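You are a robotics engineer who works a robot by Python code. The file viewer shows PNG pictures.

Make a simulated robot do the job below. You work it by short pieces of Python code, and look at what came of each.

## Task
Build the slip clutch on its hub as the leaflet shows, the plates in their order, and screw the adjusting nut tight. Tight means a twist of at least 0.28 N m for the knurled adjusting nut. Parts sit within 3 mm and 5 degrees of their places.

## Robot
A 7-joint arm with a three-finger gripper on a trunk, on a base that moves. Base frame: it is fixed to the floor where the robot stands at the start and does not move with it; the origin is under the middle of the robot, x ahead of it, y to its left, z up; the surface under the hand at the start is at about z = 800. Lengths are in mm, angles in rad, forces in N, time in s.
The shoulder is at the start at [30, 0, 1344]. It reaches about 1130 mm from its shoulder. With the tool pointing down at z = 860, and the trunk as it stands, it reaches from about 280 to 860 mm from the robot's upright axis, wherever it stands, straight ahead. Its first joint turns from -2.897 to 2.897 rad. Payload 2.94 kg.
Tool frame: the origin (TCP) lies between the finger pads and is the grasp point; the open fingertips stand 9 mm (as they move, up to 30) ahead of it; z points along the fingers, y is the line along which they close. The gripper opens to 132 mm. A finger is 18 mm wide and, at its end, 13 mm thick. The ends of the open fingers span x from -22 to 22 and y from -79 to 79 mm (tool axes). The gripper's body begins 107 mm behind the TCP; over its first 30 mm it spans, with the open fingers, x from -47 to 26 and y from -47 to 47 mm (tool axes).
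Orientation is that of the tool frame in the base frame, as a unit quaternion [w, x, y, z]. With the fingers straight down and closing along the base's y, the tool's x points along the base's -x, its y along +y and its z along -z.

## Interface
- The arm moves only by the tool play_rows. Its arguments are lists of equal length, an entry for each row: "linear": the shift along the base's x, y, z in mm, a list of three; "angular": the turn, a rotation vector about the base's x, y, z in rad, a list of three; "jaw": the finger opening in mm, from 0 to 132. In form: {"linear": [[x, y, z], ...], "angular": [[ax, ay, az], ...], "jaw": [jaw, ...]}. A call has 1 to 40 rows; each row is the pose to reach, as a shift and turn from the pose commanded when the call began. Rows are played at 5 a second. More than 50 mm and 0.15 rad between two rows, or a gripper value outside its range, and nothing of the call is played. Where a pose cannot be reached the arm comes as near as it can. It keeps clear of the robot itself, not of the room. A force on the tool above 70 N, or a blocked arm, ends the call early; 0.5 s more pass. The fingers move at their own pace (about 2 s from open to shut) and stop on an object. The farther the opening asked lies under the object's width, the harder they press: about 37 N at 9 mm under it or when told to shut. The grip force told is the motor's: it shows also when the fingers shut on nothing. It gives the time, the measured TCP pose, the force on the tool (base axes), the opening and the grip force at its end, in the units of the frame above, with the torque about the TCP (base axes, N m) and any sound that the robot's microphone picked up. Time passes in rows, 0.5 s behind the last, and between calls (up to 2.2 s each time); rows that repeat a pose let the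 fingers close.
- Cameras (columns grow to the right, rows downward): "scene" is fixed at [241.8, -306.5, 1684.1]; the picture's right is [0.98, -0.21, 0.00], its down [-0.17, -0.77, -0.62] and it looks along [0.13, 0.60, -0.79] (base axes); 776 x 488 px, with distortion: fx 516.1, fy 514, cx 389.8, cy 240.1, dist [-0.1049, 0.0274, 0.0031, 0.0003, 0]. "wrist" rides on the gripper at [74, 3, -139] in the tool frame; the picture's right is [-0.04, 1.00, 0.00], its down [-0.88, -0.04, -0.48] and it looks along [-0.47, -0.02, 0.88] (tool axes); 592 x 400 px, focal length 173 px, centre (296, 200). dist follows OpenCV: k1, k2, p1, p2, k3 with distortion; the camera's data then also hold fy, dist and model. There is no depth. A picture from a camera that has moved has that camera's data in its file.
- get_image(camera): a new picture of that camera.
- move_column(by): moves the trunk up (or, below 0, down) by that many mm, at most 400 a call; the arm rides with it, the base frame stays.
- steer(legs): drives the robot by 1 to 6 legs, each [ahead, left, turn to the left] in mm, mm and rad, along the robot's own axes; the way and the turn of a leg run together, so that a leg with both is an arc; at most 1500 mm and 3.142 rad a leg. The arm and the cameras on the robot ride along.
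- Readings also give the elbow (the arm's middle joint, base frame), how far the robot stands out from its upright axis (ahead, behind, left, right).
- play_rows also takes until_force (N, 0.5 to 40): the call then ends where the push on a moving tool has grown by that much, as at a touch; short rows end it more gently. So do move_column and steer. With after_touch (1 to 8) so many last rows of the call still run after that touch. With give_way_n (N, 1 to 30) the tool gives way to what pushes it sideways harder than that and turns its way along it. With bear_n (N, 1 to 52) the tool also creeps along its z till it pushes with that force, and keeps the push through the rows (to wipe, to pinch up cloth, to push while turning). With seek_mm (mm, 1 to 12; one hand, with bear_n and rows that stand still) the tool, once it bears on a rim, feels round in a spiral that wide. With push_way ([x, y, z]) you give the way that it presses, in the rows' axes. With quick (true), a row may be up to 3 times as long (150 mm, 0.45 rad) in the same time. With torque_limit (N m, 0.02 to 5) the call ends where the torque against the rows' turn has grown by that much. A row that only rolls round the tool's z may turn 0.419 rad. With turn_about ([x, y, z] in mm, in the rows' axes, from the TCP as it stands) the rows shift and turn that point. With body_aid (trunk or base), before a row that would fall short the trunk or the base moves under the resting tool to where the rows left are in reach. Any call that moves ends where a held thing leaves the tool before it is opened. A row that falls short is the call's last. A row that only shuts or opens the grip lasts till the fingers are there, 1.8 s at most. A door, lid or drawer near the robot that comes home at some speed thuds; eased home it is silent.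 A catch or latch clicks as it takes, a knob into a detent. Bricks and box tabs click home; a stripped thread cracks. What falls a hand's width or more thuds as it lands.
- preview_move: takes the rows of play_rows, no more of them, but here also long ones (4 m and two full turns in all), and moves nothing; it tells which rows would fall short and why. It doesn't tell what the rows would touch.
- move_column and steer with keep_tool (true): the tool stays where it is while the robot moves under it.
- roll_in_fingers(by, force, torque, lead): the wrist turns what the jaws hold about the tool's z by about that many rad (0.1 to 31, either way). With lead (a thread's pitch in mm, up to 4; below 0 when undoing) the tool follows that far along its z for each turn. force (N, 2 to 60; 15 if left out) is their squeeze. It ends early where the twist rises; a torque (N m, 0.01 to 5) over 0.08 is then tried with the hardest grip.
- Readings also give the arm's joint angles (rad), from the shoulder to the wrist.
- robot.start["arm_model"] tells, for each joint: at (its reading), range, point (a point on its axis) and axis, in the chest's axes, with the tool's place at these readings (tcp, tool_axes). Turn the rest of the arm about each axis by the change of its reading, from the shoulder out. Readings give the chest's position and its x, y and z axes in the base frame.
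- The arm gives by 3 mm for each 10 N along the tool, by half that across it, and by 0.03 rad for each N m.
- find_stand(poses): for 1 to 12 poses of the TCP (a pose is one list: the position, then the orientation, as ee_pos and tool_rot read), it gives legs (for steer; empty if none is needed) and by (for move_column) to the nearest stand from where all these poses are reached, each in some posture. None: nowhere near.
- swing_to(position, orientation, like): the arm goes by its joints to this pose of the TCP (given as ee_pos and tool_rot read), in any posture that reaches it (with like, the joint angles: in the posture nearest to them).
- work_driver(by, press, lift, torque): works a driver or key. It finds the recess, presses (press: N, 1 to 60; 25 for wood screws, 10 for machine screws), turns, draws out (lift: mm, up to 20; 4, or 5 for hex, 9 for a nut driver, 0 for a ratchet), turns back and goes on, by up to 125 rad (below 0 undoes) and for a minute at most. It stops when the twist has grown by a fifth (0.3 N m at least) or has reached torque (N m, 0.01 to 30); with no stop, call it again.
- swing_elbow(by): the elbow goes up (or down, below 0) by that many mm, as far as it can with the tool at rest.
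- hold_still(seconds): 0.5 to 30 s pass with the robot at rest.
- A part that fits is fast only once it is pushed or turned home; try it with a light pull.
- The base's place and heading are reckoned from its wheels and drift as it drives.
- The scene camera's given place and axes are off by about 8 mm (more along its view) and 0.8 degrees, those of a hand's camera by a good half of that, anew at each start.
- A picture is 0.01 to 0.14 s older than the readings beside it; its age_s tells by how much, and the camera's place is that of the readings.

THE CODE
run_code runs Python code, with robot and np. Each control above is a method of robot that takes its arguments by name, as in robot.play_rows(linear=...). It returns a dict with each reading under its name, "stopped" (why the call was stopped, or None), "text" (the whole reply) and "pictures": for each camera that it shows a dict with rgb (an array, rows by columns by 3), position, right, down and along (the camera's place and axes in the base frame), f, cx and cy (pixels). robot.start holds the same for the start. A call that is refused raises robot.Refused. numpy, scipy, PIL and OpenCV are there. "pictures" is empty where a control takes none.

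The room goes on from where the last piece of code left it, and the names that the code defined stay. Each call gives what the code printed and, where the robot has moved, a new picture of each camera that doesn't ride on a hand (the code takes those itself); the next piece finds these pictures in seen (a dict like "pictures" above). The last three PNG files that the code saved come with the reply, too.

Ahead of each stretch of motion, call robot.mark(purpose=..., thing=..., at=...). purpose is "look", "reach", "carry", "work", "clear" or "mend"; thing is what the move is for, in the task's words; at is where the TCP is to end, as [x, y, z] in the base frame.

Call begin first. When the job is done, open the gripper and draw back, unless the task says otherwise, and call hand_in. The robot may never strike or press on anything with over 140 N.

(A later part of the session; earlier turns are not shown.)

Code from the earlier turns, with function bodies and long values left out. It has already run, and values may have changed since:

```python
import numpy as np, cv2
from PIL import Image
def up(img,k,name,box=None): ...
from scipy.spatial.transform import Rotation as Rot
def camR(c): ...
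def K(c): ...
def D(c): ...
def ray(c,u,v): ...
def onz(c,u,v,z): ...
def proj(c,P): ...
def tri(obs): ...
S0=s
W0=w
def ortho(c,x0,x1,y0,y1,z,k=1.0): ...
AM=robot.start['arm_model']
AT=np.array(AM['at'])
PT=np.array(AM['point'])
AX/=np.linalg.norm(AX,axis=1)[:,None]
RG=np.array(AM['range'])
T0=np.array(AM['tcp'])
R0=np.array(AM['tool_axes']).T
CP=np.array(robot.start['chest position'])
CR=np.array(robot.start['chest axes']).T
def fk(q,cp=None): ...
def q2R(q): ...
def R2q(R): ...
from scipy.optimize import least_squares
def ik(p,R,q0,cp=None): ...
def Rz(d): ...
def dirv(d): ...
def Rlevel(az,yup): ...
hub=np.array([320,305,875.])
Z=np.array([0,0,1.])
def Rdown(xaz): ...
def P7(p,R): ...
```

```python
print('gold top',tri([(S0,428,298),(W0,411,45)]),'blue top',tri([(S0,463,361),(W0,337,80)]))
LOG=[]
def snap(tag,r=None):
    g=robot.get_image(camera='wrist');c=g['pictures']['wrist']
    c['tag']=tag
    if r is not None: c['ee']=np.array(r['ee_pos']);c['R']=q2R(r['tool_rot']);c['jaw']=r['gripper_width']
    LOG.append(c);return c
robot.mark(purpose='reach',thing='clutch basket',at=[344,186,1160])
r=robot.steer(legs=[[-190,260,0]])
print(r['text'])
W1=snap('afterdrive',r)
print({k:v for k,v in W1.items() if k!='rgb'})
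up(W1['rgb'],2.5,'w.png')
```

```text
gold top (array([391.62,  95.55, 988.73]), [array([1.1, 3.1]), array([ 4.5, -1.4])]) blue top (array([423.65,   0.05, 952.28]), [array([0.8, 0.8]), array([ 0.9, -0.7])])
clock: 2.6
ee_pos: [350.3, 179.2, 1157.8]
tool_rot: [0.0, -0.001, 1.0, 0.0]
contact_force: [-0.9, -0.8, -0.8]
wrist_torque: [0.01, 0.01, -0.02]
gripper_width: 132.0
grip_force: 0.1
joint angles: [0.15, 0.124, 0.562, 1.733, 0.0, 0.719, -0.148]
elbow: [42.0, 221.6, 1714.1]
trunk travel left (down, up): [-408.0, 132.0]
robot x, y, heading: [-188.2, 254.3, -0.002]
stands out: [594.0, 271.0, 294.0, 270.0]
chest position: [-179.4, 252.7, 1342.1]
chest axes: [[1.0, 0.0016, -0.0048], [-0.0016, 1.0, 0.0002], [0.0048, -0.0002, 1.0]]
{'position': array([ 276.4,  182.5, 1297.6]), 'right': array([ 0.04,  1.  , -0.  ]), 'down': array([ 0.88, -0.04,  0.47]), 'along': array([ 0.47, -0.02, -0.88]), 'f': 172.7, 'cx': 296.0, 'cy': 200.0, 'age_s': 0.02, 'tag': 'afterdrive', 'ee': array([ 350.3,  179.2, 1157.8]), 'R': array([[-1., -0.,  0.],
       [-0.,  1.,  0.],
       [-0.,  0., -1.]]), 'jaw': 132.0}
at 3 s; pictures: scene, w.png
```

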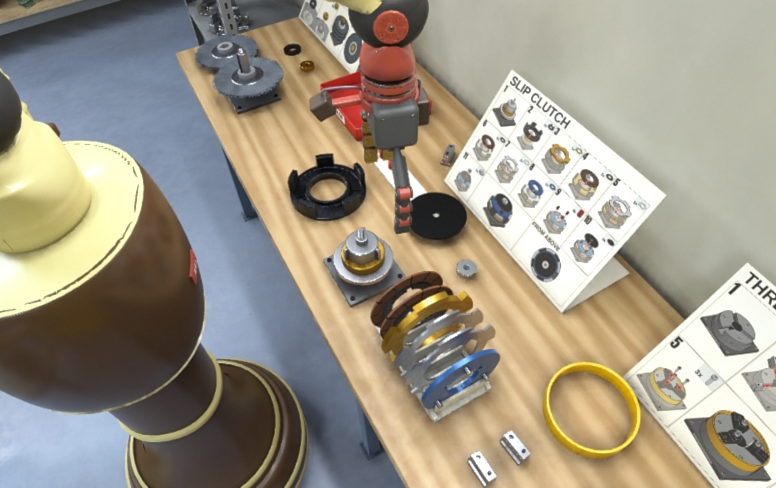

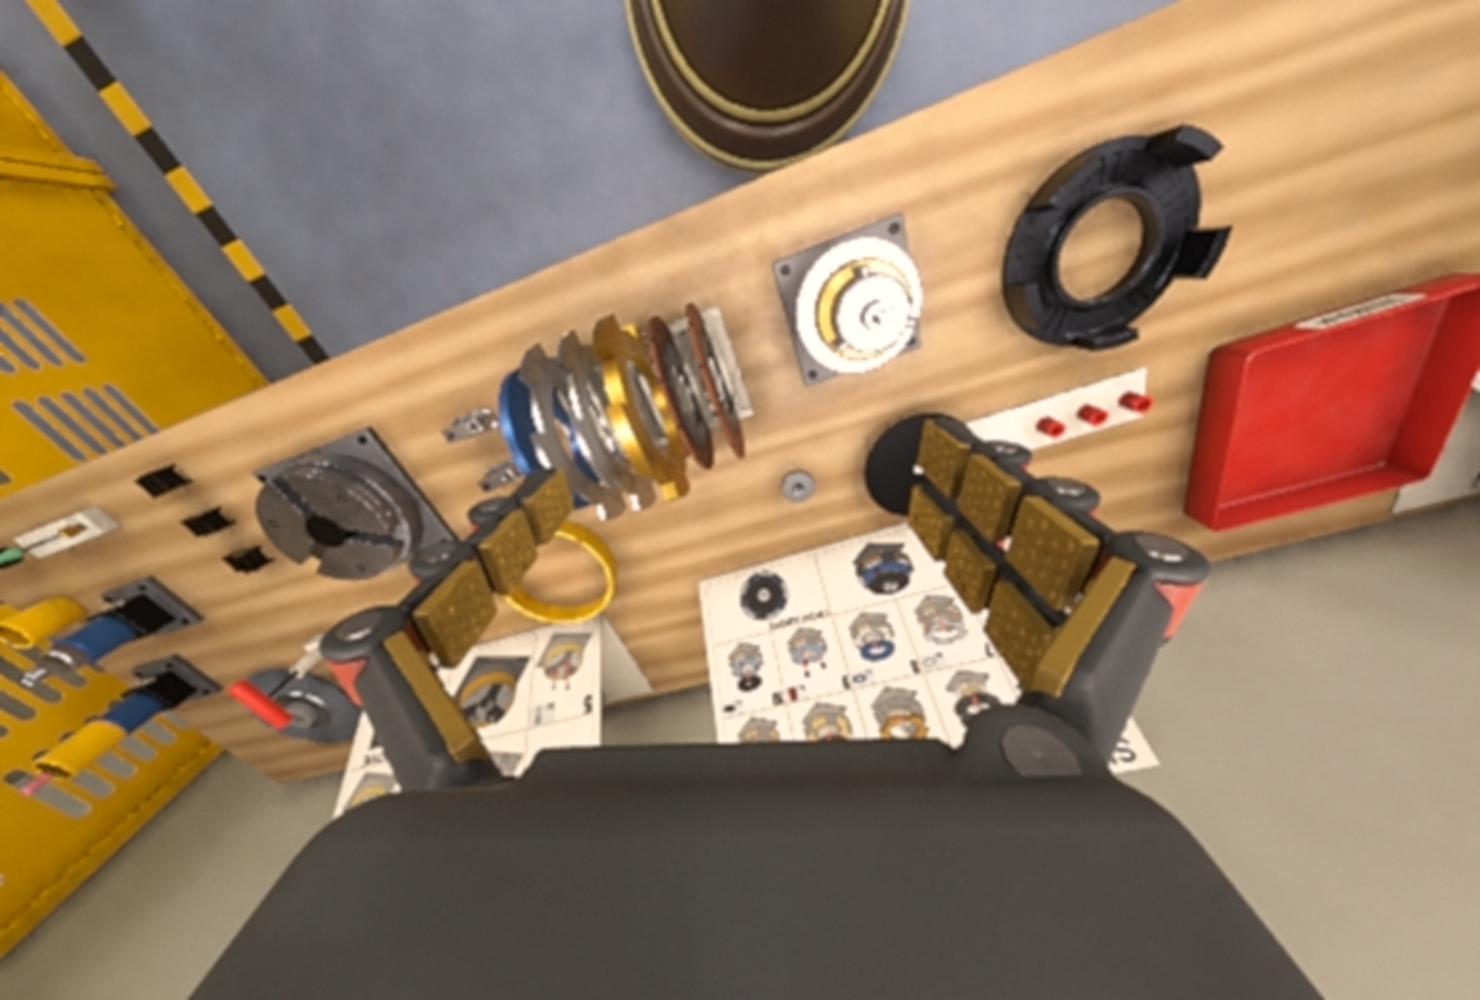

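```python
def avg(cam,n=12):
    L=[robot.get_image(camera=cam)['pictures'][cam] for i in range(n)]
    c=dict(L[-1]);c['rgb']=np.clip(np.mean([l['rgb'].astype(float) for l in L],0)+.5,0,255).astype(np.uint8);return c
S1=avg('scene',20)
a=avg('wrist',10);W1['rgb']=a['rgb']
src=np.float32([[512,69.5],[665,195],[561.5,312],[444.5,180]])
und=cv2.undistortPoints(src[:,None],K(S1),D(S1))[:,0]
Wd,Hd=1680,1190
H=cv2.getPerspectiveTransform(np.float32([[0,0],[Wd,0],[Wd,Hd],[0,Hd]]),und.astype(np.float32))
xx,yy=np.meshgrid(np.arange(Wd),np.arange(Hd));p=np.stack([xx.ravel(),yy.ravel(),np.ones(xx.size)],1)@H.T
uv=cv2.projectPoints(p/p[:,2:],np.zeros(3),np.zeros(3),K(S1),D(S1))[0].reshape(Hd,Wd,2).astype(np.float32)
LF=cv2.remap(S1['rgb'],uv[...,0],uv[...,1],cv2.INTER_LANCZOS4)
Image.fromarray(LF).save('lf.png')
up(S1['rgb'],5,'s1.png',(280,0,480,250))
up(W1['rgb'],6,'w1.png',(190,40,500,220))
```

```text
at 3 s; pictures: lf.png, s1.png, w1.png
```

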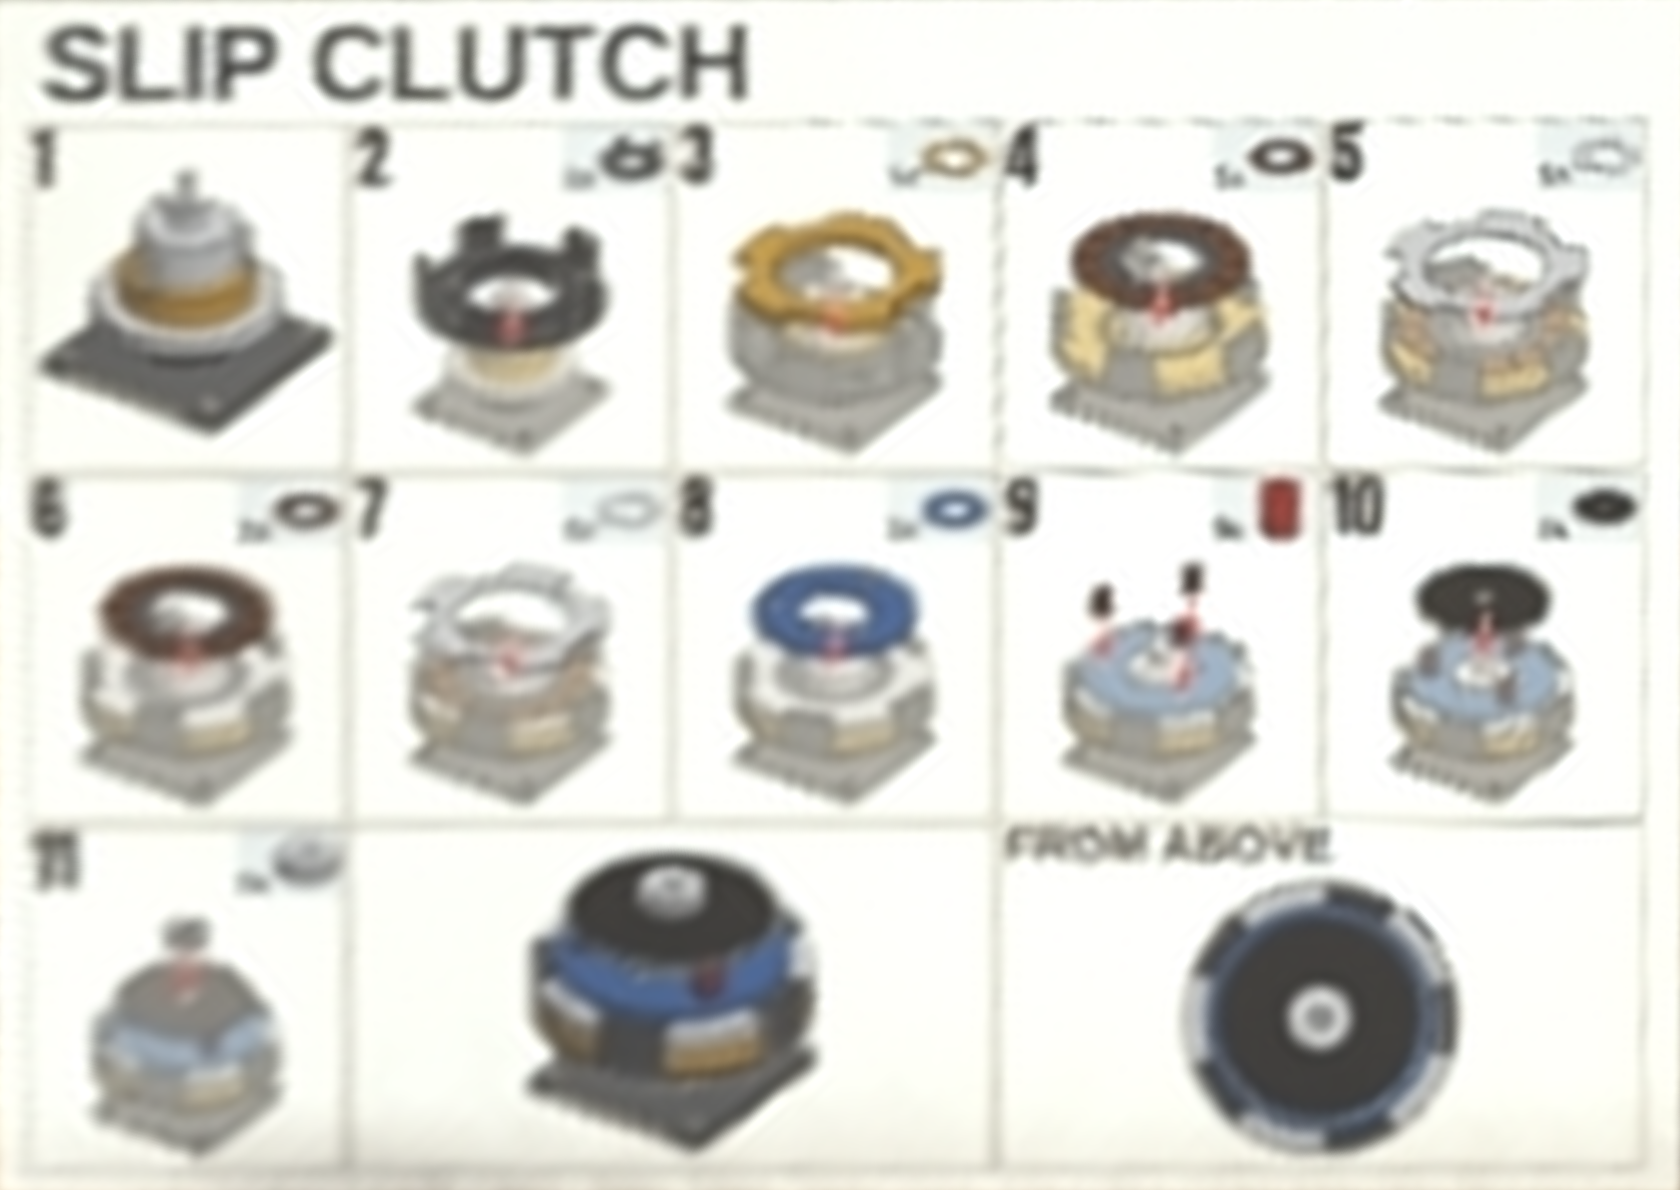

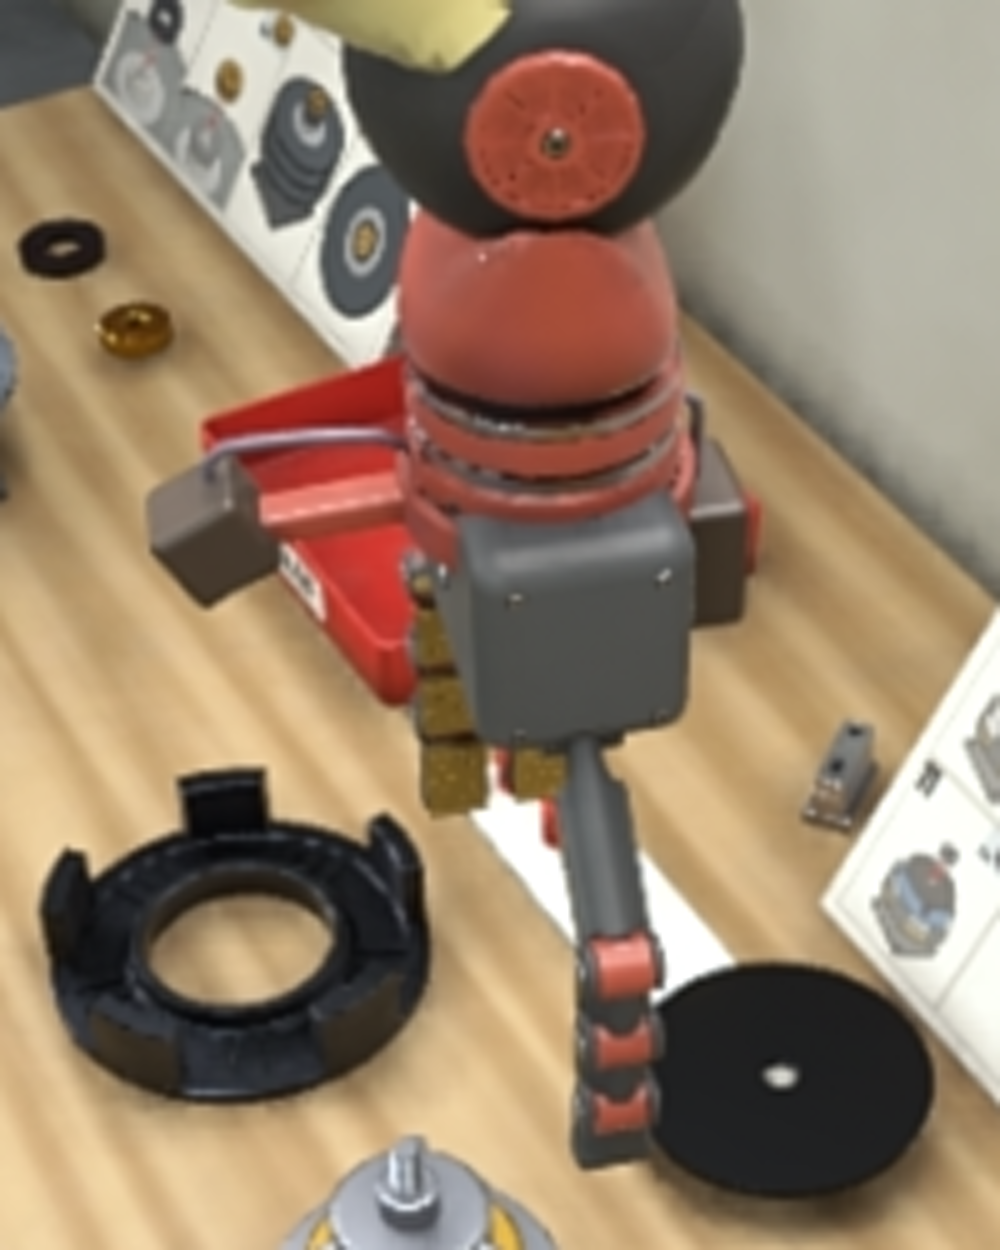

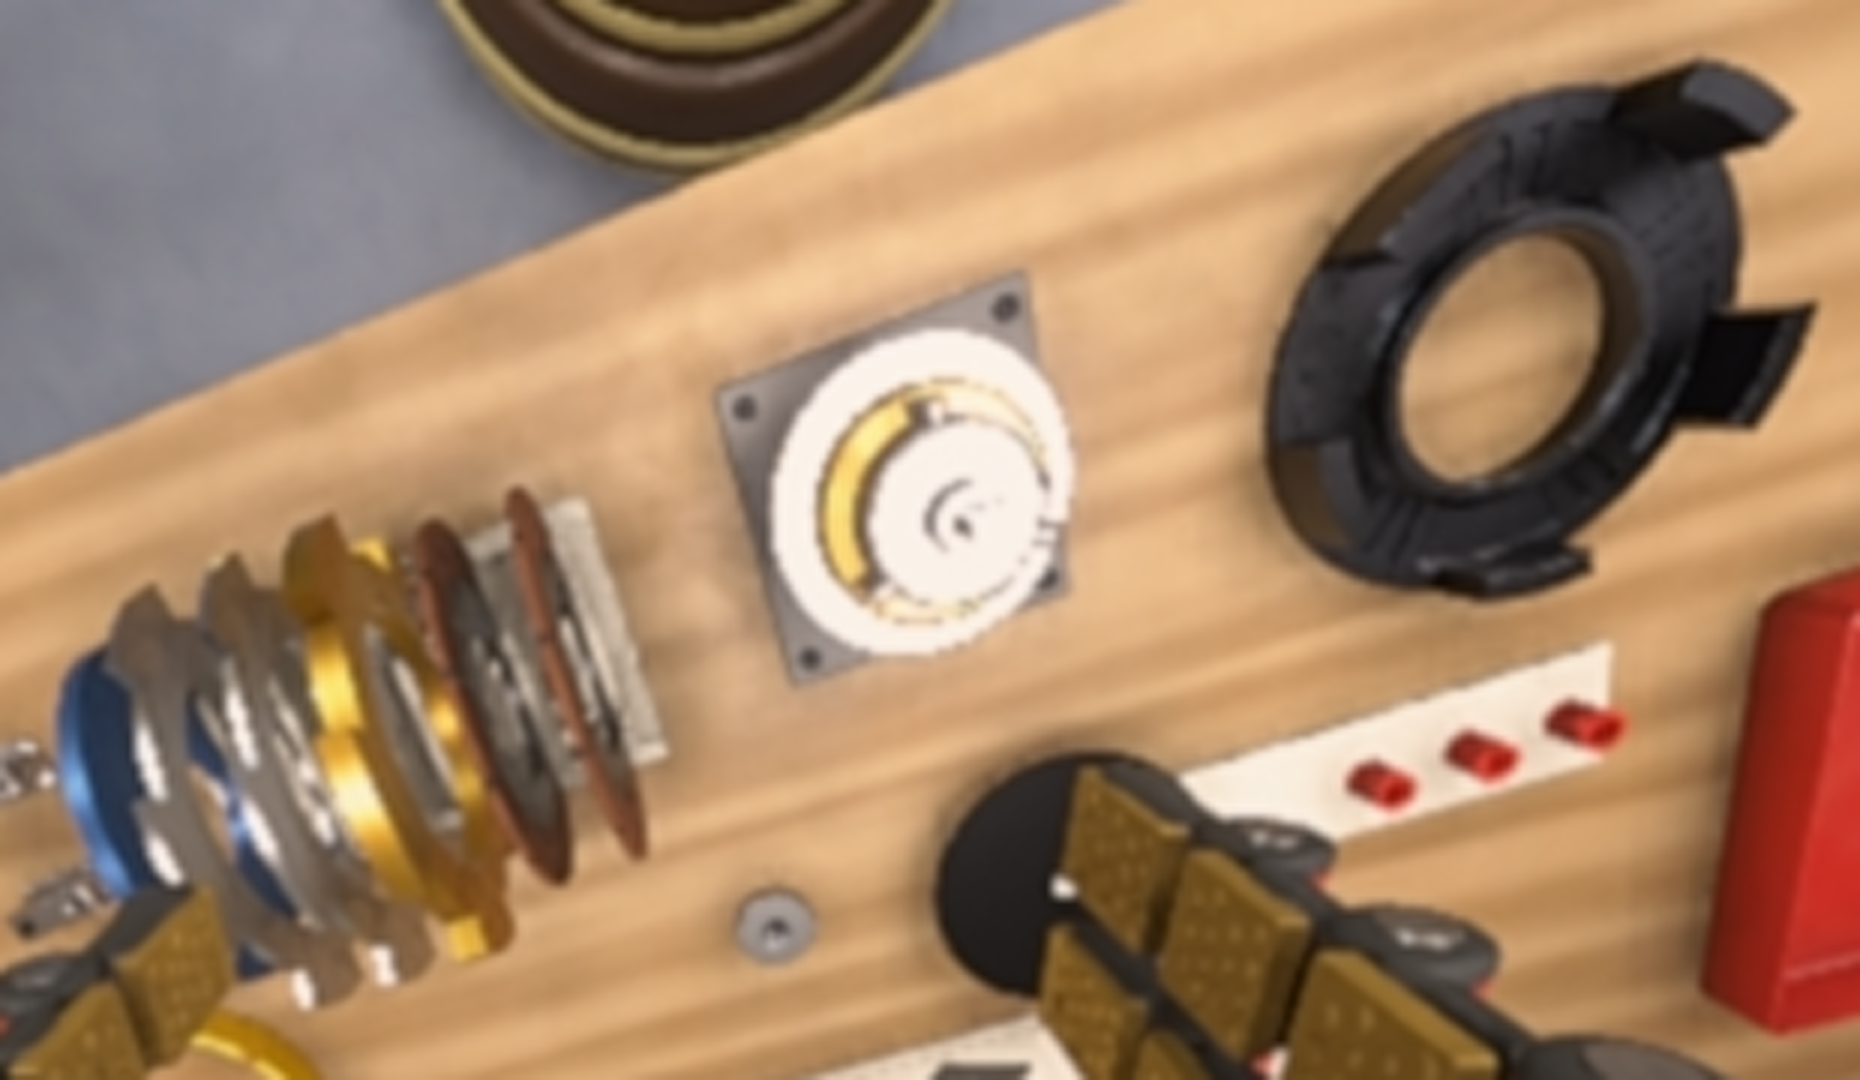

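```python
def grid(c,box,k,name,marks=None,step=10):
    img=c['rgb'] if isinstance(c,dict) else c
    x0,y0,x1,y1=box
    im=cv2.resize(img[y0:y1,x0:x1],None,fx=k,fy=k,interpolation=cv2.INTER_CUBIC).copy()
    for x in range((x0//step+1)*step,x1,step):
        X=int((x-x0+.5)*k);cv2.line(im,(X,0),(X,8),(0,255,0),1);cv2.putText(im,str(x),(X-12,20),0,.4,(0,255,0),1)
    for y in range((y0//step+1)*step,y1,step):
        Y=int((y-y0+.5)*k);cv2.line(im,(0,Y),(8,Y),(0,255,0),1);cv2.putText(im,str(y),(10,Y+4),0,.4,(0,255,0),1)
    if marks is not None:
        for m in marks:
            X,Y=(m[0]-x0+.5)*k,(m[1]-y0+.5)*k
            if np.isfinite(X) and abs(X)<1e4 and abs(Y)<1e4: cv2.circle(im,(int(X*16),int(Y*16)),22,(0,255,0) if len(m)<3 else m[2],-1,cv2.LINE_AA,4)
    if name: Image.fromarray(im).save(name)
    return im
def w6(x,y): return (190+x/6-.5,40+y/6-.5)
def s4(x,y): return (270+x/4-.5,130+y/4-.5)
for n,a_,b_ in [('hole1',s4(237,520),w6(1006,307)),('hole2',s4(330,673),w6(744,408)),('hole3',s4(520,583),w6(810,657)),('stud',s4(366,396),w6(985,522)),('nut',s4(787,549),w6(774,927)),('spr1',s4(452,76),w6(1603,729)),('spr3',s4(527,166),w6(1394,790)),('gold',s4(640,680),w6(352,805))]:
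    print(n,tri([(S1,*a_),(W1,*b_)]))
print(tri([(W0,411,45),(W1,*w6(352,805))]))
```

```text
hole1 (array([250.14, 321.44, 837.35]), [array([-0.2, -0. ]), array([-0.1,  0.2])])
hole2 (array([280.4 , 223.42, 834.39]), [array([-0.6,  0.1]), array([-0.1,  0.6])])
hole3 (array([379.28, 253.04, 836.68]), [array([-1.4,  0.6]), array([0.1, 1.2])])
stud (array([313.66, 283.9 , 964.05]), [array([-1.2,  0.3]), array([-0.1,  1.4])])
nut (array([512.1 , 241.23, 838.39]), [array([-2.2,  1.8]), array([0.6, 1.8])])
spr1 (array([410.76, 567.92, 887.01]), [array([-1.1,  1.5]), array([1.1, 1.5])])
spr3 (array([439.91, 503.86, 870.06]), [array([-1.3,  1.5]), array([0.9, 1.6])])
gold (array([385.37,  91.09, 998.05]), [array([-3.2,  1.6]), array([0.7, 3. ])])
(array([388.21,  89.15, 984.55]), [array([-1.4, -3.5]), array([1.6, 1.9])])
at 3 s; pictures: none, as the robot has not moved
```

```python
from scipy.spatial.transform import Slerp
from scipy.interpolate import PchipInterpolator
ST={'r':r,'jaw':132.}
def cur():
    r=ST['r'];return np.array(r['ee_pos'],float),q2R(r['tool_rot'])
def mkrows(wps,jaw=None,v=40.,w=0.12,nmin=2,p0=None,R0_=None,jawspan=(0,1)):
    p,R=cur()
    if p0 is not None:p,R=p0,R0_
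    P=[p]+[np.array(x[0],float) for x in wps];Rs=[R]+[x[1] if x[1] is not None else None for x in wps]
    for i in range(1,len(Rs)):
        if Rs[i] is None: Rs[i]=Rs[i-1]
    d=[max(np.linalg.norm(P[i+1]-P[i])/v,np.linalg.norm(Rot.from_matrix(Rs[i+1]@Rs[i].T).as_rotvec())/w,1e-3) for i in range(len(wps))]
    s=np.r_[0,np.cumsum(d)];L=s[-1]
    sl=Slerp(s,Rot.from_matrix(np.array(Rs)))
    pi=PchipInterpolator(s,np.array(P)) if len(wps)>1 else (lambda t:P[0]+np.outer(t/L,P[1]-P[0]))
    n=max(nmin,int(np.ceil(L+(1.5 if L>2 else .5))))
    while True:
        k=np.arange(n)+.5;vel=np.minimum(1,np.minimum(k,n-k)/2.+.1);t=np.cumsum(vel)/vel.sum()*L;t[-1]=L
        pp=pi(t);RR=sl(t)
        st=np.linalg.norm(np.diff(np.vstack([p,pp]),axis=0),axis=1).max()
        if st<49 :break
        n+=1
    lin=(pp-p);ang=(RR*Rot.from_matrix(R).inv()).as_rotvec()
    j0=ST['jaw'];j1=j0 if jaw is None else jaw
    f=np.clip(((np.arange(n)+1)/n-jawspan[0])/(jawspan[1]-jawspan[0]),0,1)
    return dict(linear=lin.tolist(),angular=ang.tolist(),jaw=(j0+(j1-j0)*f).tolist())
def brief(r):
    print('t',r['clock'],'p',r['ee_pos'],'F',r['contact_force'],'T',r['wrist_torque'],'w',r['gripper_width'],'g',r['grip_force'],'q',r['joint angles'],'stop',r['stopped'])
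    ex=[l for l in r['text'].split('\n') if not l.startswith(('clock','ee_pos','tool_rot','contact_force','wrist_torque','gripper_width','grip_force','joint angles','elbow','trunk travel','robot x','stands out','chest'))]
    if ex: print('  ',ex)
def play(rows,**kw):
    r=robot.play_rows(**rows,**kw);ST['r']=r;ST['jaw']=rows['jaw'][-1];brief(r);return r
def go(wps,jaw=None,v=40.,w=0.12,nmin=2,jawspan=(0,1),**kw):
    return play(mkrows(wps,jaw,v,w,nmin,jawspan=jawspan),**kw)
def snap(tag,n=6):
    c=avg('wrist',n);c['tag']=tag;r=ST['r'];c['ee']=np.array(r['ee_pos']);c['R']=q2R(r['tool_rot']);c['jaw']=r['gripper_width'];LOG.append(c);return c
robot.mark(purpose='reach',thing='clutch basket',at=[345,335,1050])
r=go([([345,335,1050],Rdown(180))])
W2=snap('overhub')
print(r['pictures'].keys(), W2['position'])
up(W2['rgb'],2.5,'w.png')
grid(W2,(170,60,330,220),7,'w1.png');
```

```text
t 5.1 p [341.5, 335.0, 1051.9] F [1.0, -0.1, -1.0] T [-0.01, 0.01, 0.0] w 132.0 g 0.1 q [-0.161, 0.253, 0.667, 1.71, 0.0, 0.51, 0.161] stop None
   ["joints allow a turn about the tool's z of: [2.793, -3.142]"]
dict_keys([]) [ 267.8  338.7 1191. ]
at 5 s; pictures: scene, w.png, w1.png
```

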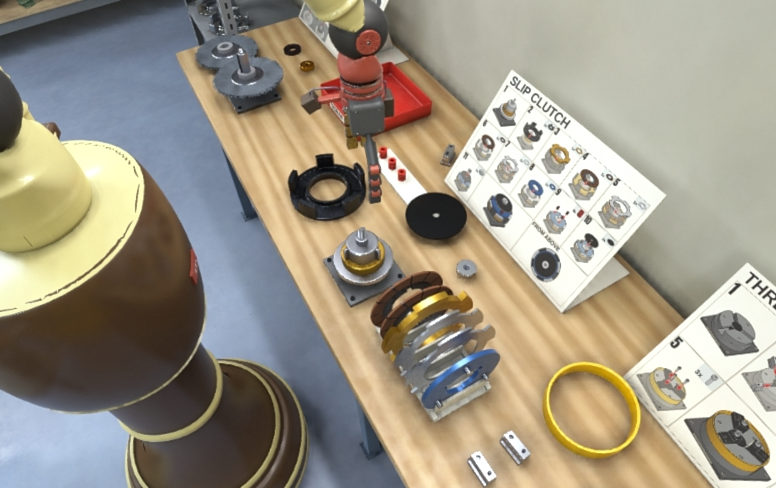

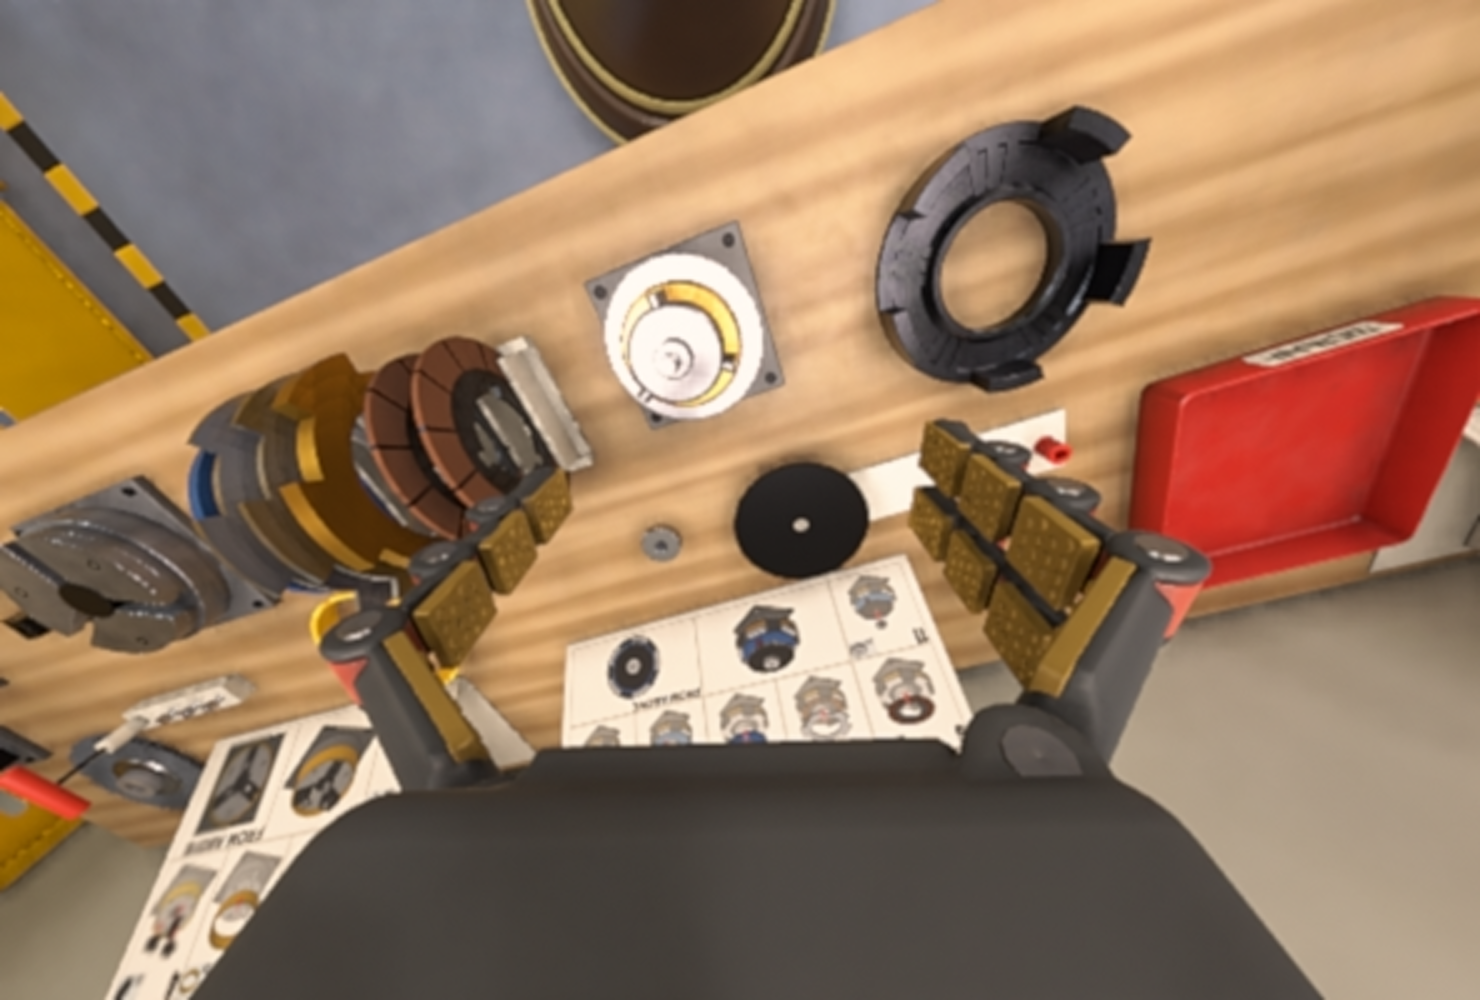

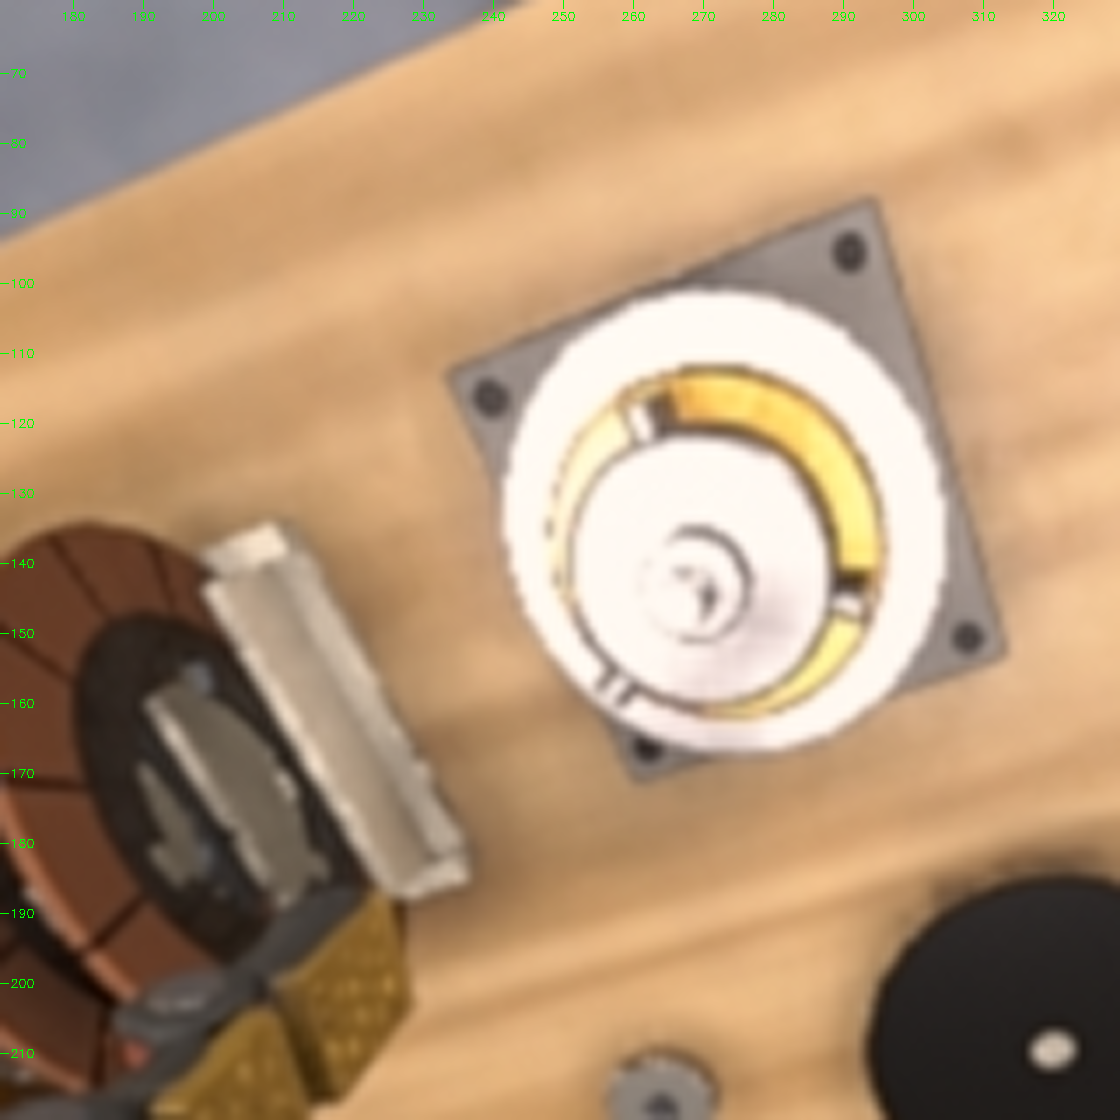

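```python
grid(W2,(340,30,470,170),8,'a.png');
grid(W1,(390,40,505,150),9,'b.png');
grid(S1,(280,145,380,230),11,'c.png');
```

```text
at 5 s; pictures: a.png, b.png, c.png
```

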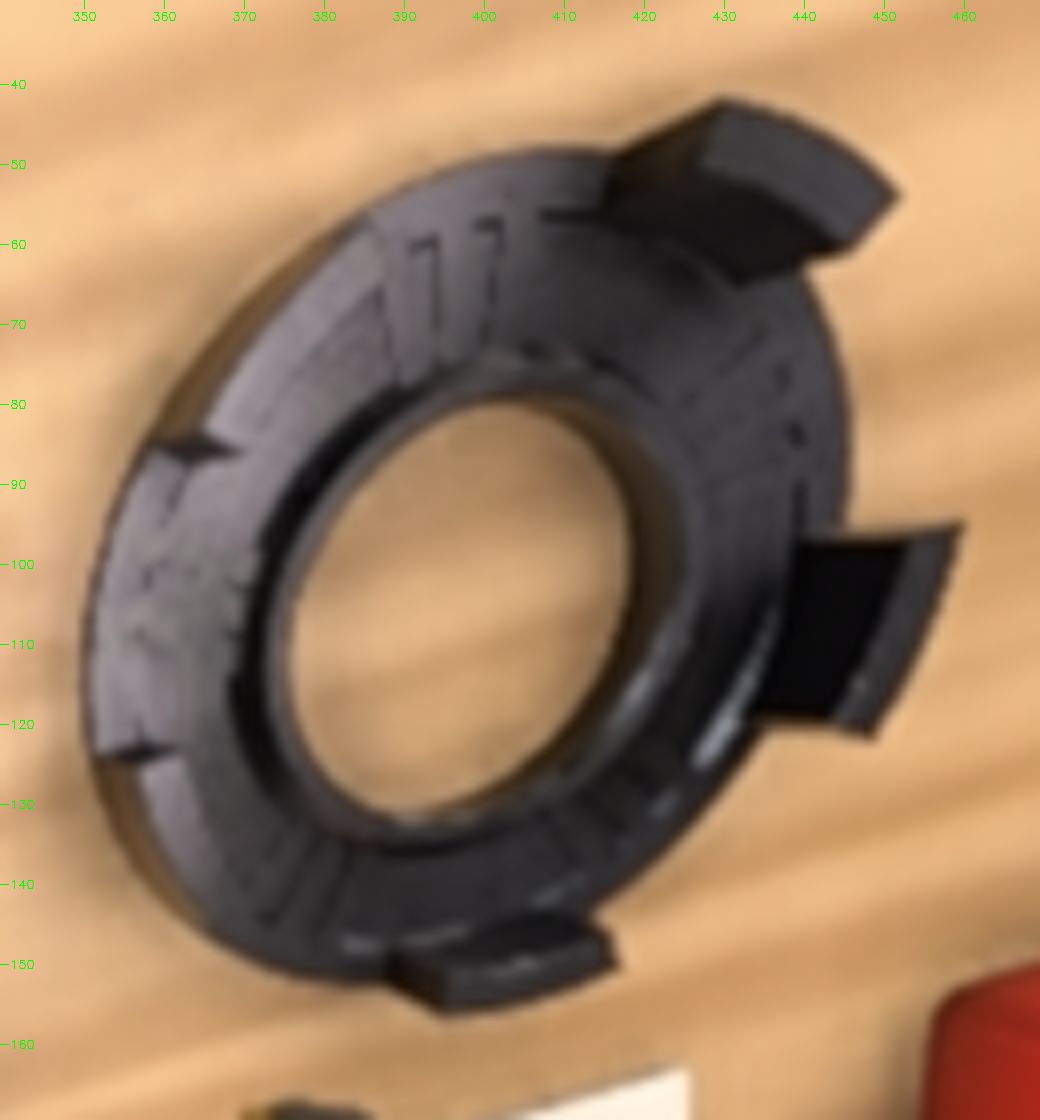

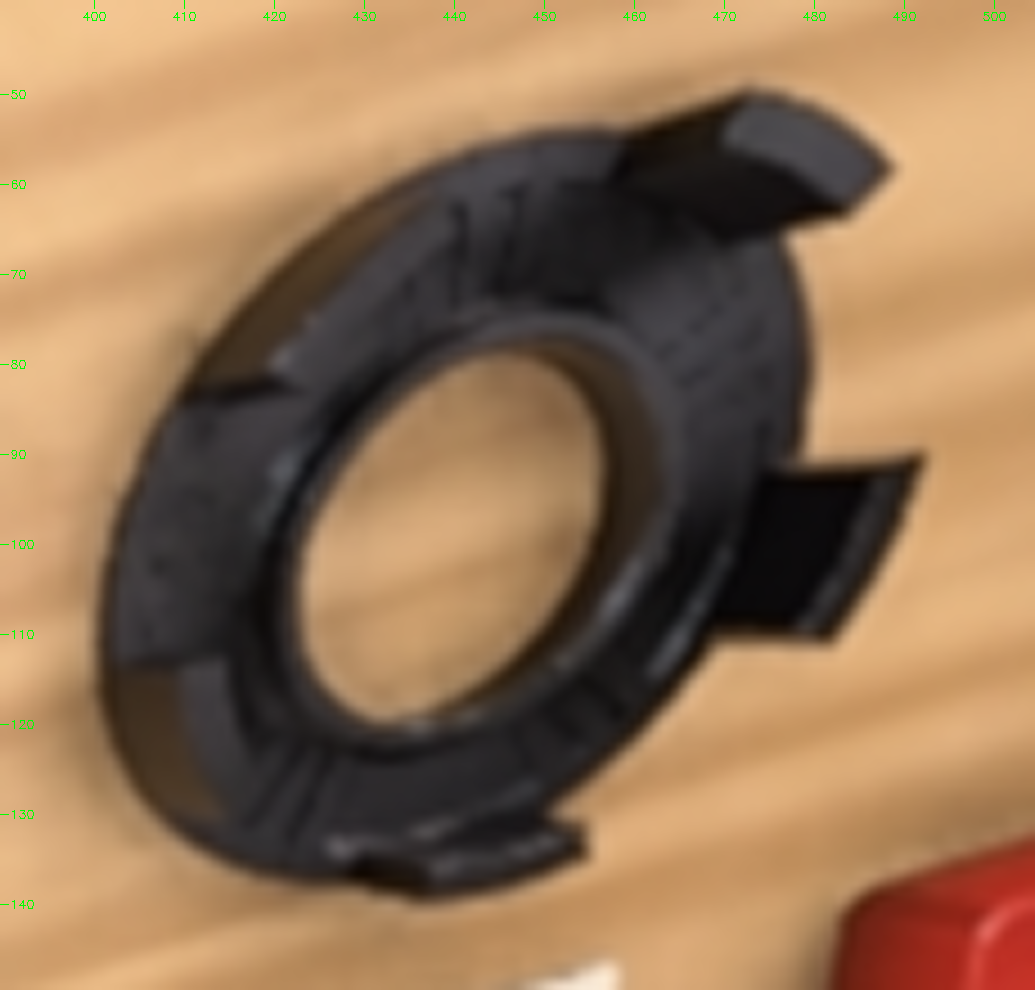

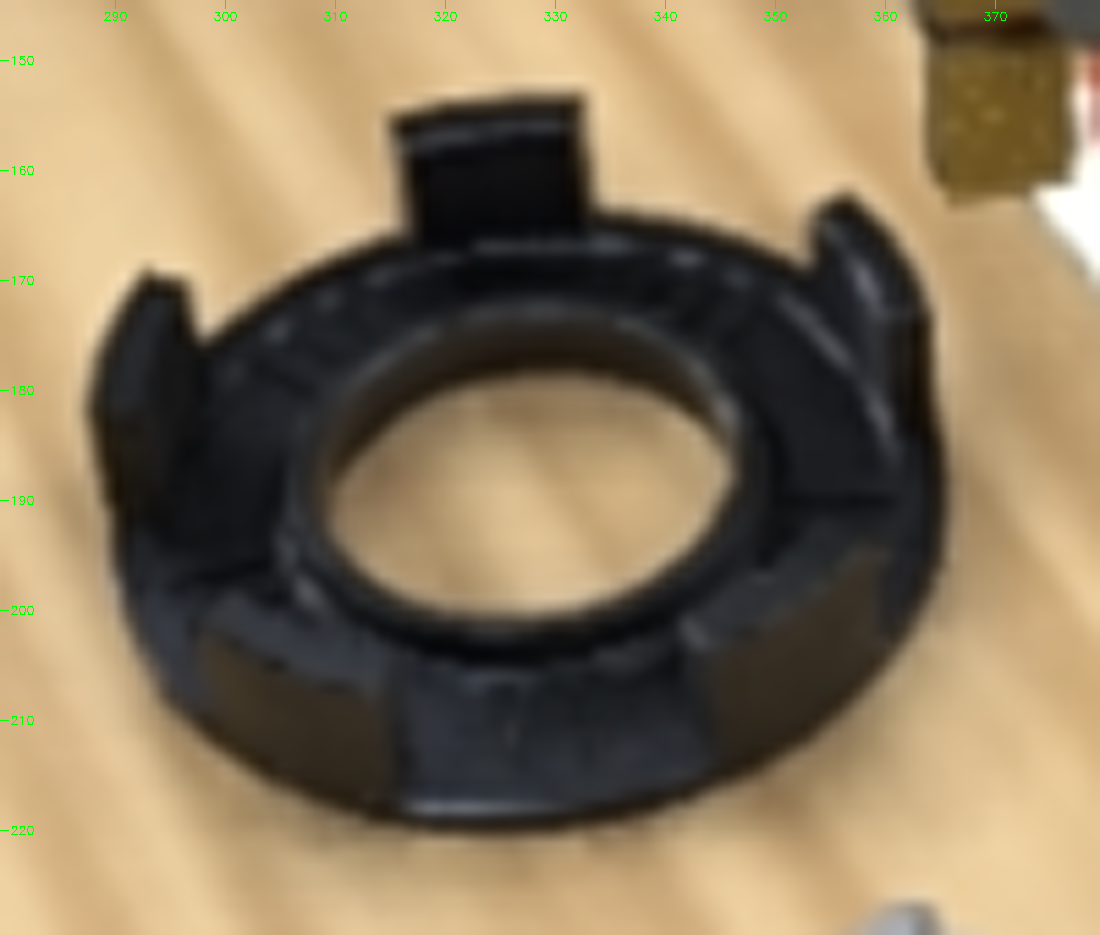

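```python
import copy
PAR={};PRI={}
def par(n,v,sig=None):
    PAR[n]=np.atleast_1d(np.array(v,float))
    if sig is not None: PRI[n]=(PAR[n].copy(),np.broadcast_to(np.array(sig,float),PAR[n].shape).copy())
par('he_t',[0,0,0],4);par('he_r',[0,0,0],0.006);par('sc_t',[0,0,0],8);par('sc_r',[0,0,0],0.012);par('odo',[0,0,0,0],[4,4,1,0.004]);par('wk',[0,0,0],[0.5,0.5,0.15])
IM={'S':S1,'W0':W0,'W1':W1,'W2':W2}
def cam(n,P=None):
    P=PAR if P is None else P
    c=IM[n];R=camR(c);U,_,Vt=np.linalg.svd(R);R=U@Vt;p=np.array(c['position'],float)
    if n[0]=='S':
        return dict(p=p+P['sc_t'],R=R@Rot.from_rotvec(P['sc_r']).as_matrix(),f=c['f'],fy=c['fy'],cx=c['cx'],cy=c['cy'],d=D(c))
    p=p+R@P['he_t'];R=R@Rot.from_rotvec(P['he_r']).as_matrix()
    if n=='W0':
        o=P['odo'];Ro=Rot.from_rotvec([0,0,o[3]]).as_matrix();p=Ro@p+o[:3];R=Ro@R
    if 'dp_'+n in P:
        d=P['dp_'+n];p=p+d[:3];R=Rot.from_rotvec(d[3:]).as_matrix()@R
    k=P['wk']
    return dict(p=p,R=R,f=c['f']+k[2],fy=c['f']+k[2],cx=c['cx']+k[0]-.25,cy=c['cy']+k[1]-.25,d=None)
def pj(C,X):
    q=(np.atleast_2d(X)-C['p'])@C['R'];x=q[:,0]/q[:,2];y=q[:,1]/q[:,2]
    if C['d'] is not None:
        k1,k2,p1,p2,k3=C['d'];r2=x*x+y*y;f=1+k1*r2+k2*r2*r2
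        x,y=x*f+2*p1*x*y+p2*(r2+2*x*x),y*f+p1*(r2+2*y*y)+2*p2*x*y
    return np.stack([C['f']*x+C['cx'],C['fy']*y+C['cy']],1)
def cray(C,u,v):
    if C['d'] is not None:
        p=cv2.undistortPointsIter(np.array([[[u,v]]],float),np.array([[C['f'],0,C['cx']],[0,C['fy'],C['cy']],[0,0,1.]]),C['d'],None,None,(3,50,1e-9))[0,0]
    else: p=[(u-C['cx'])/C['f'],(v-C['cy'])/C['fy']]
    d=C['R']@np.array([p[0],p[1],1.]);return d/np.linalg.norm(d)
def cpl(n,u,v,p0,nrm=(0,0,1)):
    C=cam(n);d=cray(C,u,v);nrm=np.array(nrm,float)
    if np.isscalar(p0):p0=np.array([0,0,p0])
    return C['p']+d*((np.array(p0)-C['p'])@nrm)/(d@nrm)
def ctri(obs):
    A_=np.zeros((3,3));b=np.zeros(3)
    for n,u,v in obs:
        C=cam(n);d=cray(C,u,v);M=np.eye(3)-np.outer(d,d);A_+=M;b+=M@C['p']
    X=np.linalg.solve(A_,b);return X,[np.round(pj(cam(n),X)[0]-[u,v],1) for n,u,v in obs]
def addim(n,c):
    IM[n]=c
    if n[0]!='S': par('dp_'+n,np.zeros(6),[.3,.3,.3,.0012,.0012,.0012])
addim('W1',W1);addim('W2',W2)
OBS={}  # key -> (img, fn(P)->Nx3, uv Nx2, normals or None, sigma)
def obs_pt(n,name,u,v,sig=.4,fn=None):
    if fn is None: fn=lambda P,name=name:P[name][None]
    OBS[(n,name)]=(n,fn,np.array([[u,v]],float),None,sig)
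def freept(name,obs,sig=.4):
    par(name,ctri(obs)[0])
    for n,u,v in obs: obs_pt(n,name,u,v,sig)
def resid(P,keys):
    Cs={};out=[]
    for k in keys:
        n,fn,uv,nr,sig=OBS[k]
        if n not in Cs:Cs[n]=cam(n,P)
        e=pj(Cs[n],fn(P))-uv
        out.append((e.ravel() if nr is None else (e*nr).sum(1))/sig)
    return out
def solve(free=None,keys=None,show=True):
    free=list(PAR) if free is None else free;keys=list(OBS) if keys is None else keys
    idx=np.cumsum([0]+[len(PAR[n]) for n in free])
    def un(x):
        P=dict(PAR)
        for i,n in enumerate(free):P[n]=x[idx[i]:idx[i+1]]
        return P
    def f(x):
        P=un(x);e=np.concatenate(resid(P,keys))
        e=np.sign(e)*np.sqrt(2*2.25*np.log1p(e*e/(2*2.25)))
        return np.concatenate([e]+[(P[n]-PRI[n][0])/PRI[n][1] for n in free if n in PRI])
    x0=np.concatenate([PAR[n] for n in free])
    r=least_squares(f,x0,x_scale='jac',max_nfev=40)
    PAR.update(un(r.x));cov=np.linalg.pinv(r.jac.T@r.jac,rcond=1e-14);sd=np.sqrt(np.abs(np.diag(cov)))
    for i,n in enumerate(free):
        SD[n]=sd[idx[i]:idx[i+1]]
        if show is True or (show and n in show): print(n,np.round(PAR[n],4 if np.abs(PAR[n]).max()<.1 else 2).tolist(),'+-',np.round(SD[n],4 if np.abs(PAR[n]).max()<.1 else 2).tolist())
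SD={}
def report(keys=None,th=0):
    keys=list(OBS) if keys is None else keys
    print([(k,len(e),round(float(np.sqrt(np.mean(e**2))*OBS[k][4]),2)) for k,e in zip(keys,resid(PAR,keys)) if np.sqrt(np.mean(e**2))*OBS[k][4]>=th])
def blob(n,u,v,rad=3.5,dark=True):
    g=IM[n]['rgb'].astype(float).mean(2)
    if dark:g=-g
    for it in range(4):
        x0,y0=int(round(u)),int(round(v));m=int(rad)+2
        yy,xx=np.mgrid[y0-m:y0+m+1,x0-m:x0+m+1];p=g[y0-m:y0+m+1,x0-m:x0+m+1];d=np.hypot(xx-u,yy-v)
        bg=np.percentile(p[(d>rad-1)&(d<rad+.5)],70);pk=p[d<rad].max()
        w_=np.clip(p-bg-.2*(pk-bg),0,None)*(d<rad)
        u,v=(w_*xx).sum()/w_.sum(),(w_*yy).sum()/w_.sum()
    return (n,u,v)
freept('h1',[blob('S',*s4(237,520)),blob('W1',*w6(1006,307)),blob('W2',291,95.5,4)],.2)
freept('h2',[blob('S',*s4(330,673)),blob('W1',*w6(744,408)),blob('W2',239.5,116.3,4)],.2)
freept('h3',[blob('S',*s4(520,583)),blob('W1',*w6(810,657),3)],.25)
freept('caph',[blob('S',436,215,5,False),blob('W0',485,113.5,5,False),blob('W2',320,209.5,5,False)],.3)
freept('nutc',[blob('S',466.5,267,4),blob('W0',420.5,126.5,4),blob('W1',*w6(774,927),4),blob('W2',264,217.5,4)],.6)
freept('bf1a',[('W2',460,94.7),('W1',492.4,89.8),('S',314.7,155.2)],.5)
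freept('bf1b',[('W2',448.8,122),('W1',482,111),('S',332.4,153)],.5)
freept('bf2a',[('W2',452,54),('W1',489,58.2),('S',293,169)],.5)
freept('bf2b',[('W2',430,41.3),('W1',472.7,49.2)],.5)
freept('strip',[('W2',425.7,163),('W1',458,146.7),('S',*s4(397,106))],.5)
def corner(n,u,v):
    g=IM[n]['rgb'].astype(np.float32).mean(2);p=cv2.cornerSubPix(g,np.float32([[[u,v]]]),(3,3),(-1,-1),(3,30,.01))[0,0];print(n,u,v,p);return (n,float(p[0]),float(p[1]))
freept('lfR',[corner('W2',226.5,258),corner('W1',279.5,231.5),corner('S',561.5,312),corner('W0',358,181)],.6)
freept('lfL',[corner('W2',362,222),corner('S',444.5,180),corner('W0',513,134.5)],.6)
solve();report()
```

```text
W2 226.5 258 [226.99 257.64]
W1 279.5 231.5 [279.31 232.32]
S 561.5 312 [561.35 312.45]
W0 358 181 [357.25 181.99]
W2 362 222 [361.43 221.48]
S 444.5 180 [443.45 180.19]
W0 513 134.5 [512.83 133.86]
he_t [0.71, 0.12, -0.42] +- [3.68, 3.76, 3.71]
he_r [-0.0018, 0.0012, -0.0021] +- [0.0049, 0.004, 0.0037]
sc_t [0.23, -2.84, -1.72] +- [5.53, 4.91, 5.62]
sc_r [-0.0042, -0.0005, 0.0095] +- [0.0053, 0.0051, 0.0055]
odo [-0.2, -1.39, -0.02, -0.0] +- [1.99, 2.48, 0.96, 0.0]
wk [-0.0991, -0.0289, -0.005] +- [0.4833, 0.4818, 0.1496]
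dp_W1 [-0.0008, 0.0288, 0.003, 0.0003, -0.0, 0.0001] +- [0.2914, 0.2944, 0.2945, 0.001, 0.0011, 0.001]
dp_W2 [0.0016, -0.017, 0.0013, -0.0002, -0.0001, 0.0] +- [0.2927, 0.2965, 0.2959, 0.0011, 0.0011, 0.0011]
h1 [249.79, 330.58, 813.97] +- [4.27, 4.15, 4.57]
h2 [281.09, 227.78, 814.42] +- [4.31, 4.18, 4.4]
h3 [383.31, 258.39, 815.05] +- [4.38, 4.38, 5.04]
caph [495.76, 390.44, 825.19] +- [4.5, 4.41, 4.86]
nutc [519.81, 246.85, 817.05] +- [4.61, 4.48, 5.0]
bf1a [261.07, 623.53, 841.88] +- [4.34, 7.99, 9.51]
bf1b [303.49, 618.26, 844.58] +- [4.41, 7.47, 8.89]
bf2a [204.92, 586.59, 844.06] +- [4.4, 6.26, 7.86]
bf2b [187.6, 549.46, 840.24] +- [4.64, 6.55, 9.35]
strip [392.73, 630.56, 805.08] +- [4.79, 6.76, 7.97]
lfR [674.3, 108.94, 804.59] +- [5.11, 4.71, 5.34]
lfL [549.66, 506.97, 806.22] +- [4.82, 5.08, 5.59]
[(('S', 'h1'), 2, 0.03), (('W1', 'h1'), 2, 0.04), (('W2', 'h1'), 2, 0.03), (('S', 'h2'), 2, 0.02), (('W1', 'h2'), 2, 0.04), (('W2', 'h2'), 2, 0.03), (('S', 'h3'), 2, 0.0), (('W1', 'h3'), 2, 0.01), (('S', 'caph'), 2, 0.07), (('W0', 'caph'), 2, 0.05), (('W2', 'caph'), 2, 0.03), (('S', 'nutc'), 2, 0.12), (('W0', 'nutc'), 2, 0.19), (('W1', 'nutc'), 2, 0.17), (('W2', 'nutc'), 2, 0.08), (('W2', 'bf1a'), 2, 0.05), (('W1', 'bf1a'), 2, 0.07), (('S', 'bf1a'), 2, 0.04), (('W2', 'bf1b'), 2, 0.13), (('W1', 'bf1b'), 2, 0.17), (('S', 'bf1b'), 2, 0.08), (('W2', 'bf2a'), 2, 0.05), (('W1', 'bf2a'), 2, 0.17), (('S', 'bf2a'), 2, 0.2), (('W2', 'bf2b'), 2, 0.08), (('W1', 'bf2b'), 2, 0.11), (('W2', 'strip'), 2, 0.04), (('W1', 'strip'), 2, 0.05), (('S', 'strip'), 2, 0.01), (('W2', 'lfR'), 2, 0.11), (('W1', 'lfR'), 2, 0.14), (('S', 'lfR'), 2, 0.08), (('W0', 'lfR'), 2, 0.1), (('W2', 'lfL'), 2, 0.04), (('S', 'lfL'), 2, 0.13), (('W0', 'lfL'), 2, 0.1)]
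at 5 s; pictures: none, as the robot has not moved
```

```python
a=grid(W2,(170,170,250,260),10,None);b=grid(W2,(350,150,430,240),10,None)
Image.fromarray(np.hstack([a,b])).save('a.png')
def toolpt(n,X): c=IM[n];return c['ee']+np.atleast_2d(X)@c['R'].T
print(pj(cam('W2'),toolpt('W2',[[9,-66,9],[-9,-66,9],[22,66,9],[4,66,9],[-4,66,9],[-22,66,9]])))
for n in('W1','W2'):
    c=IM[n];print(c['R'].T@(c['position']-c['ee']),np.round(c['R'].T@camR(c),4).tolist())
```

```text
[[223.87 187.79]
 [228.19 204.33]
 [367.07 169.04]
 [364.08 187.45]
 [362.85 195.03]
 [360.29 210.87]]
[  73.89    3.45 -139.8 ] [[-0.0439, -0.8796, -0.4737], [0.999, -0.0384, -0.0213], [0.0005, -0.4742, 0.8804]]
[  73.69    3.57 -139.11] [[-0.0428, -0.8797, -0.4737], [0.999, -0.0378, -0.0199], [-0.0005, -0.4739, 0.8805]]
at 5 s; pictures: a.png
```

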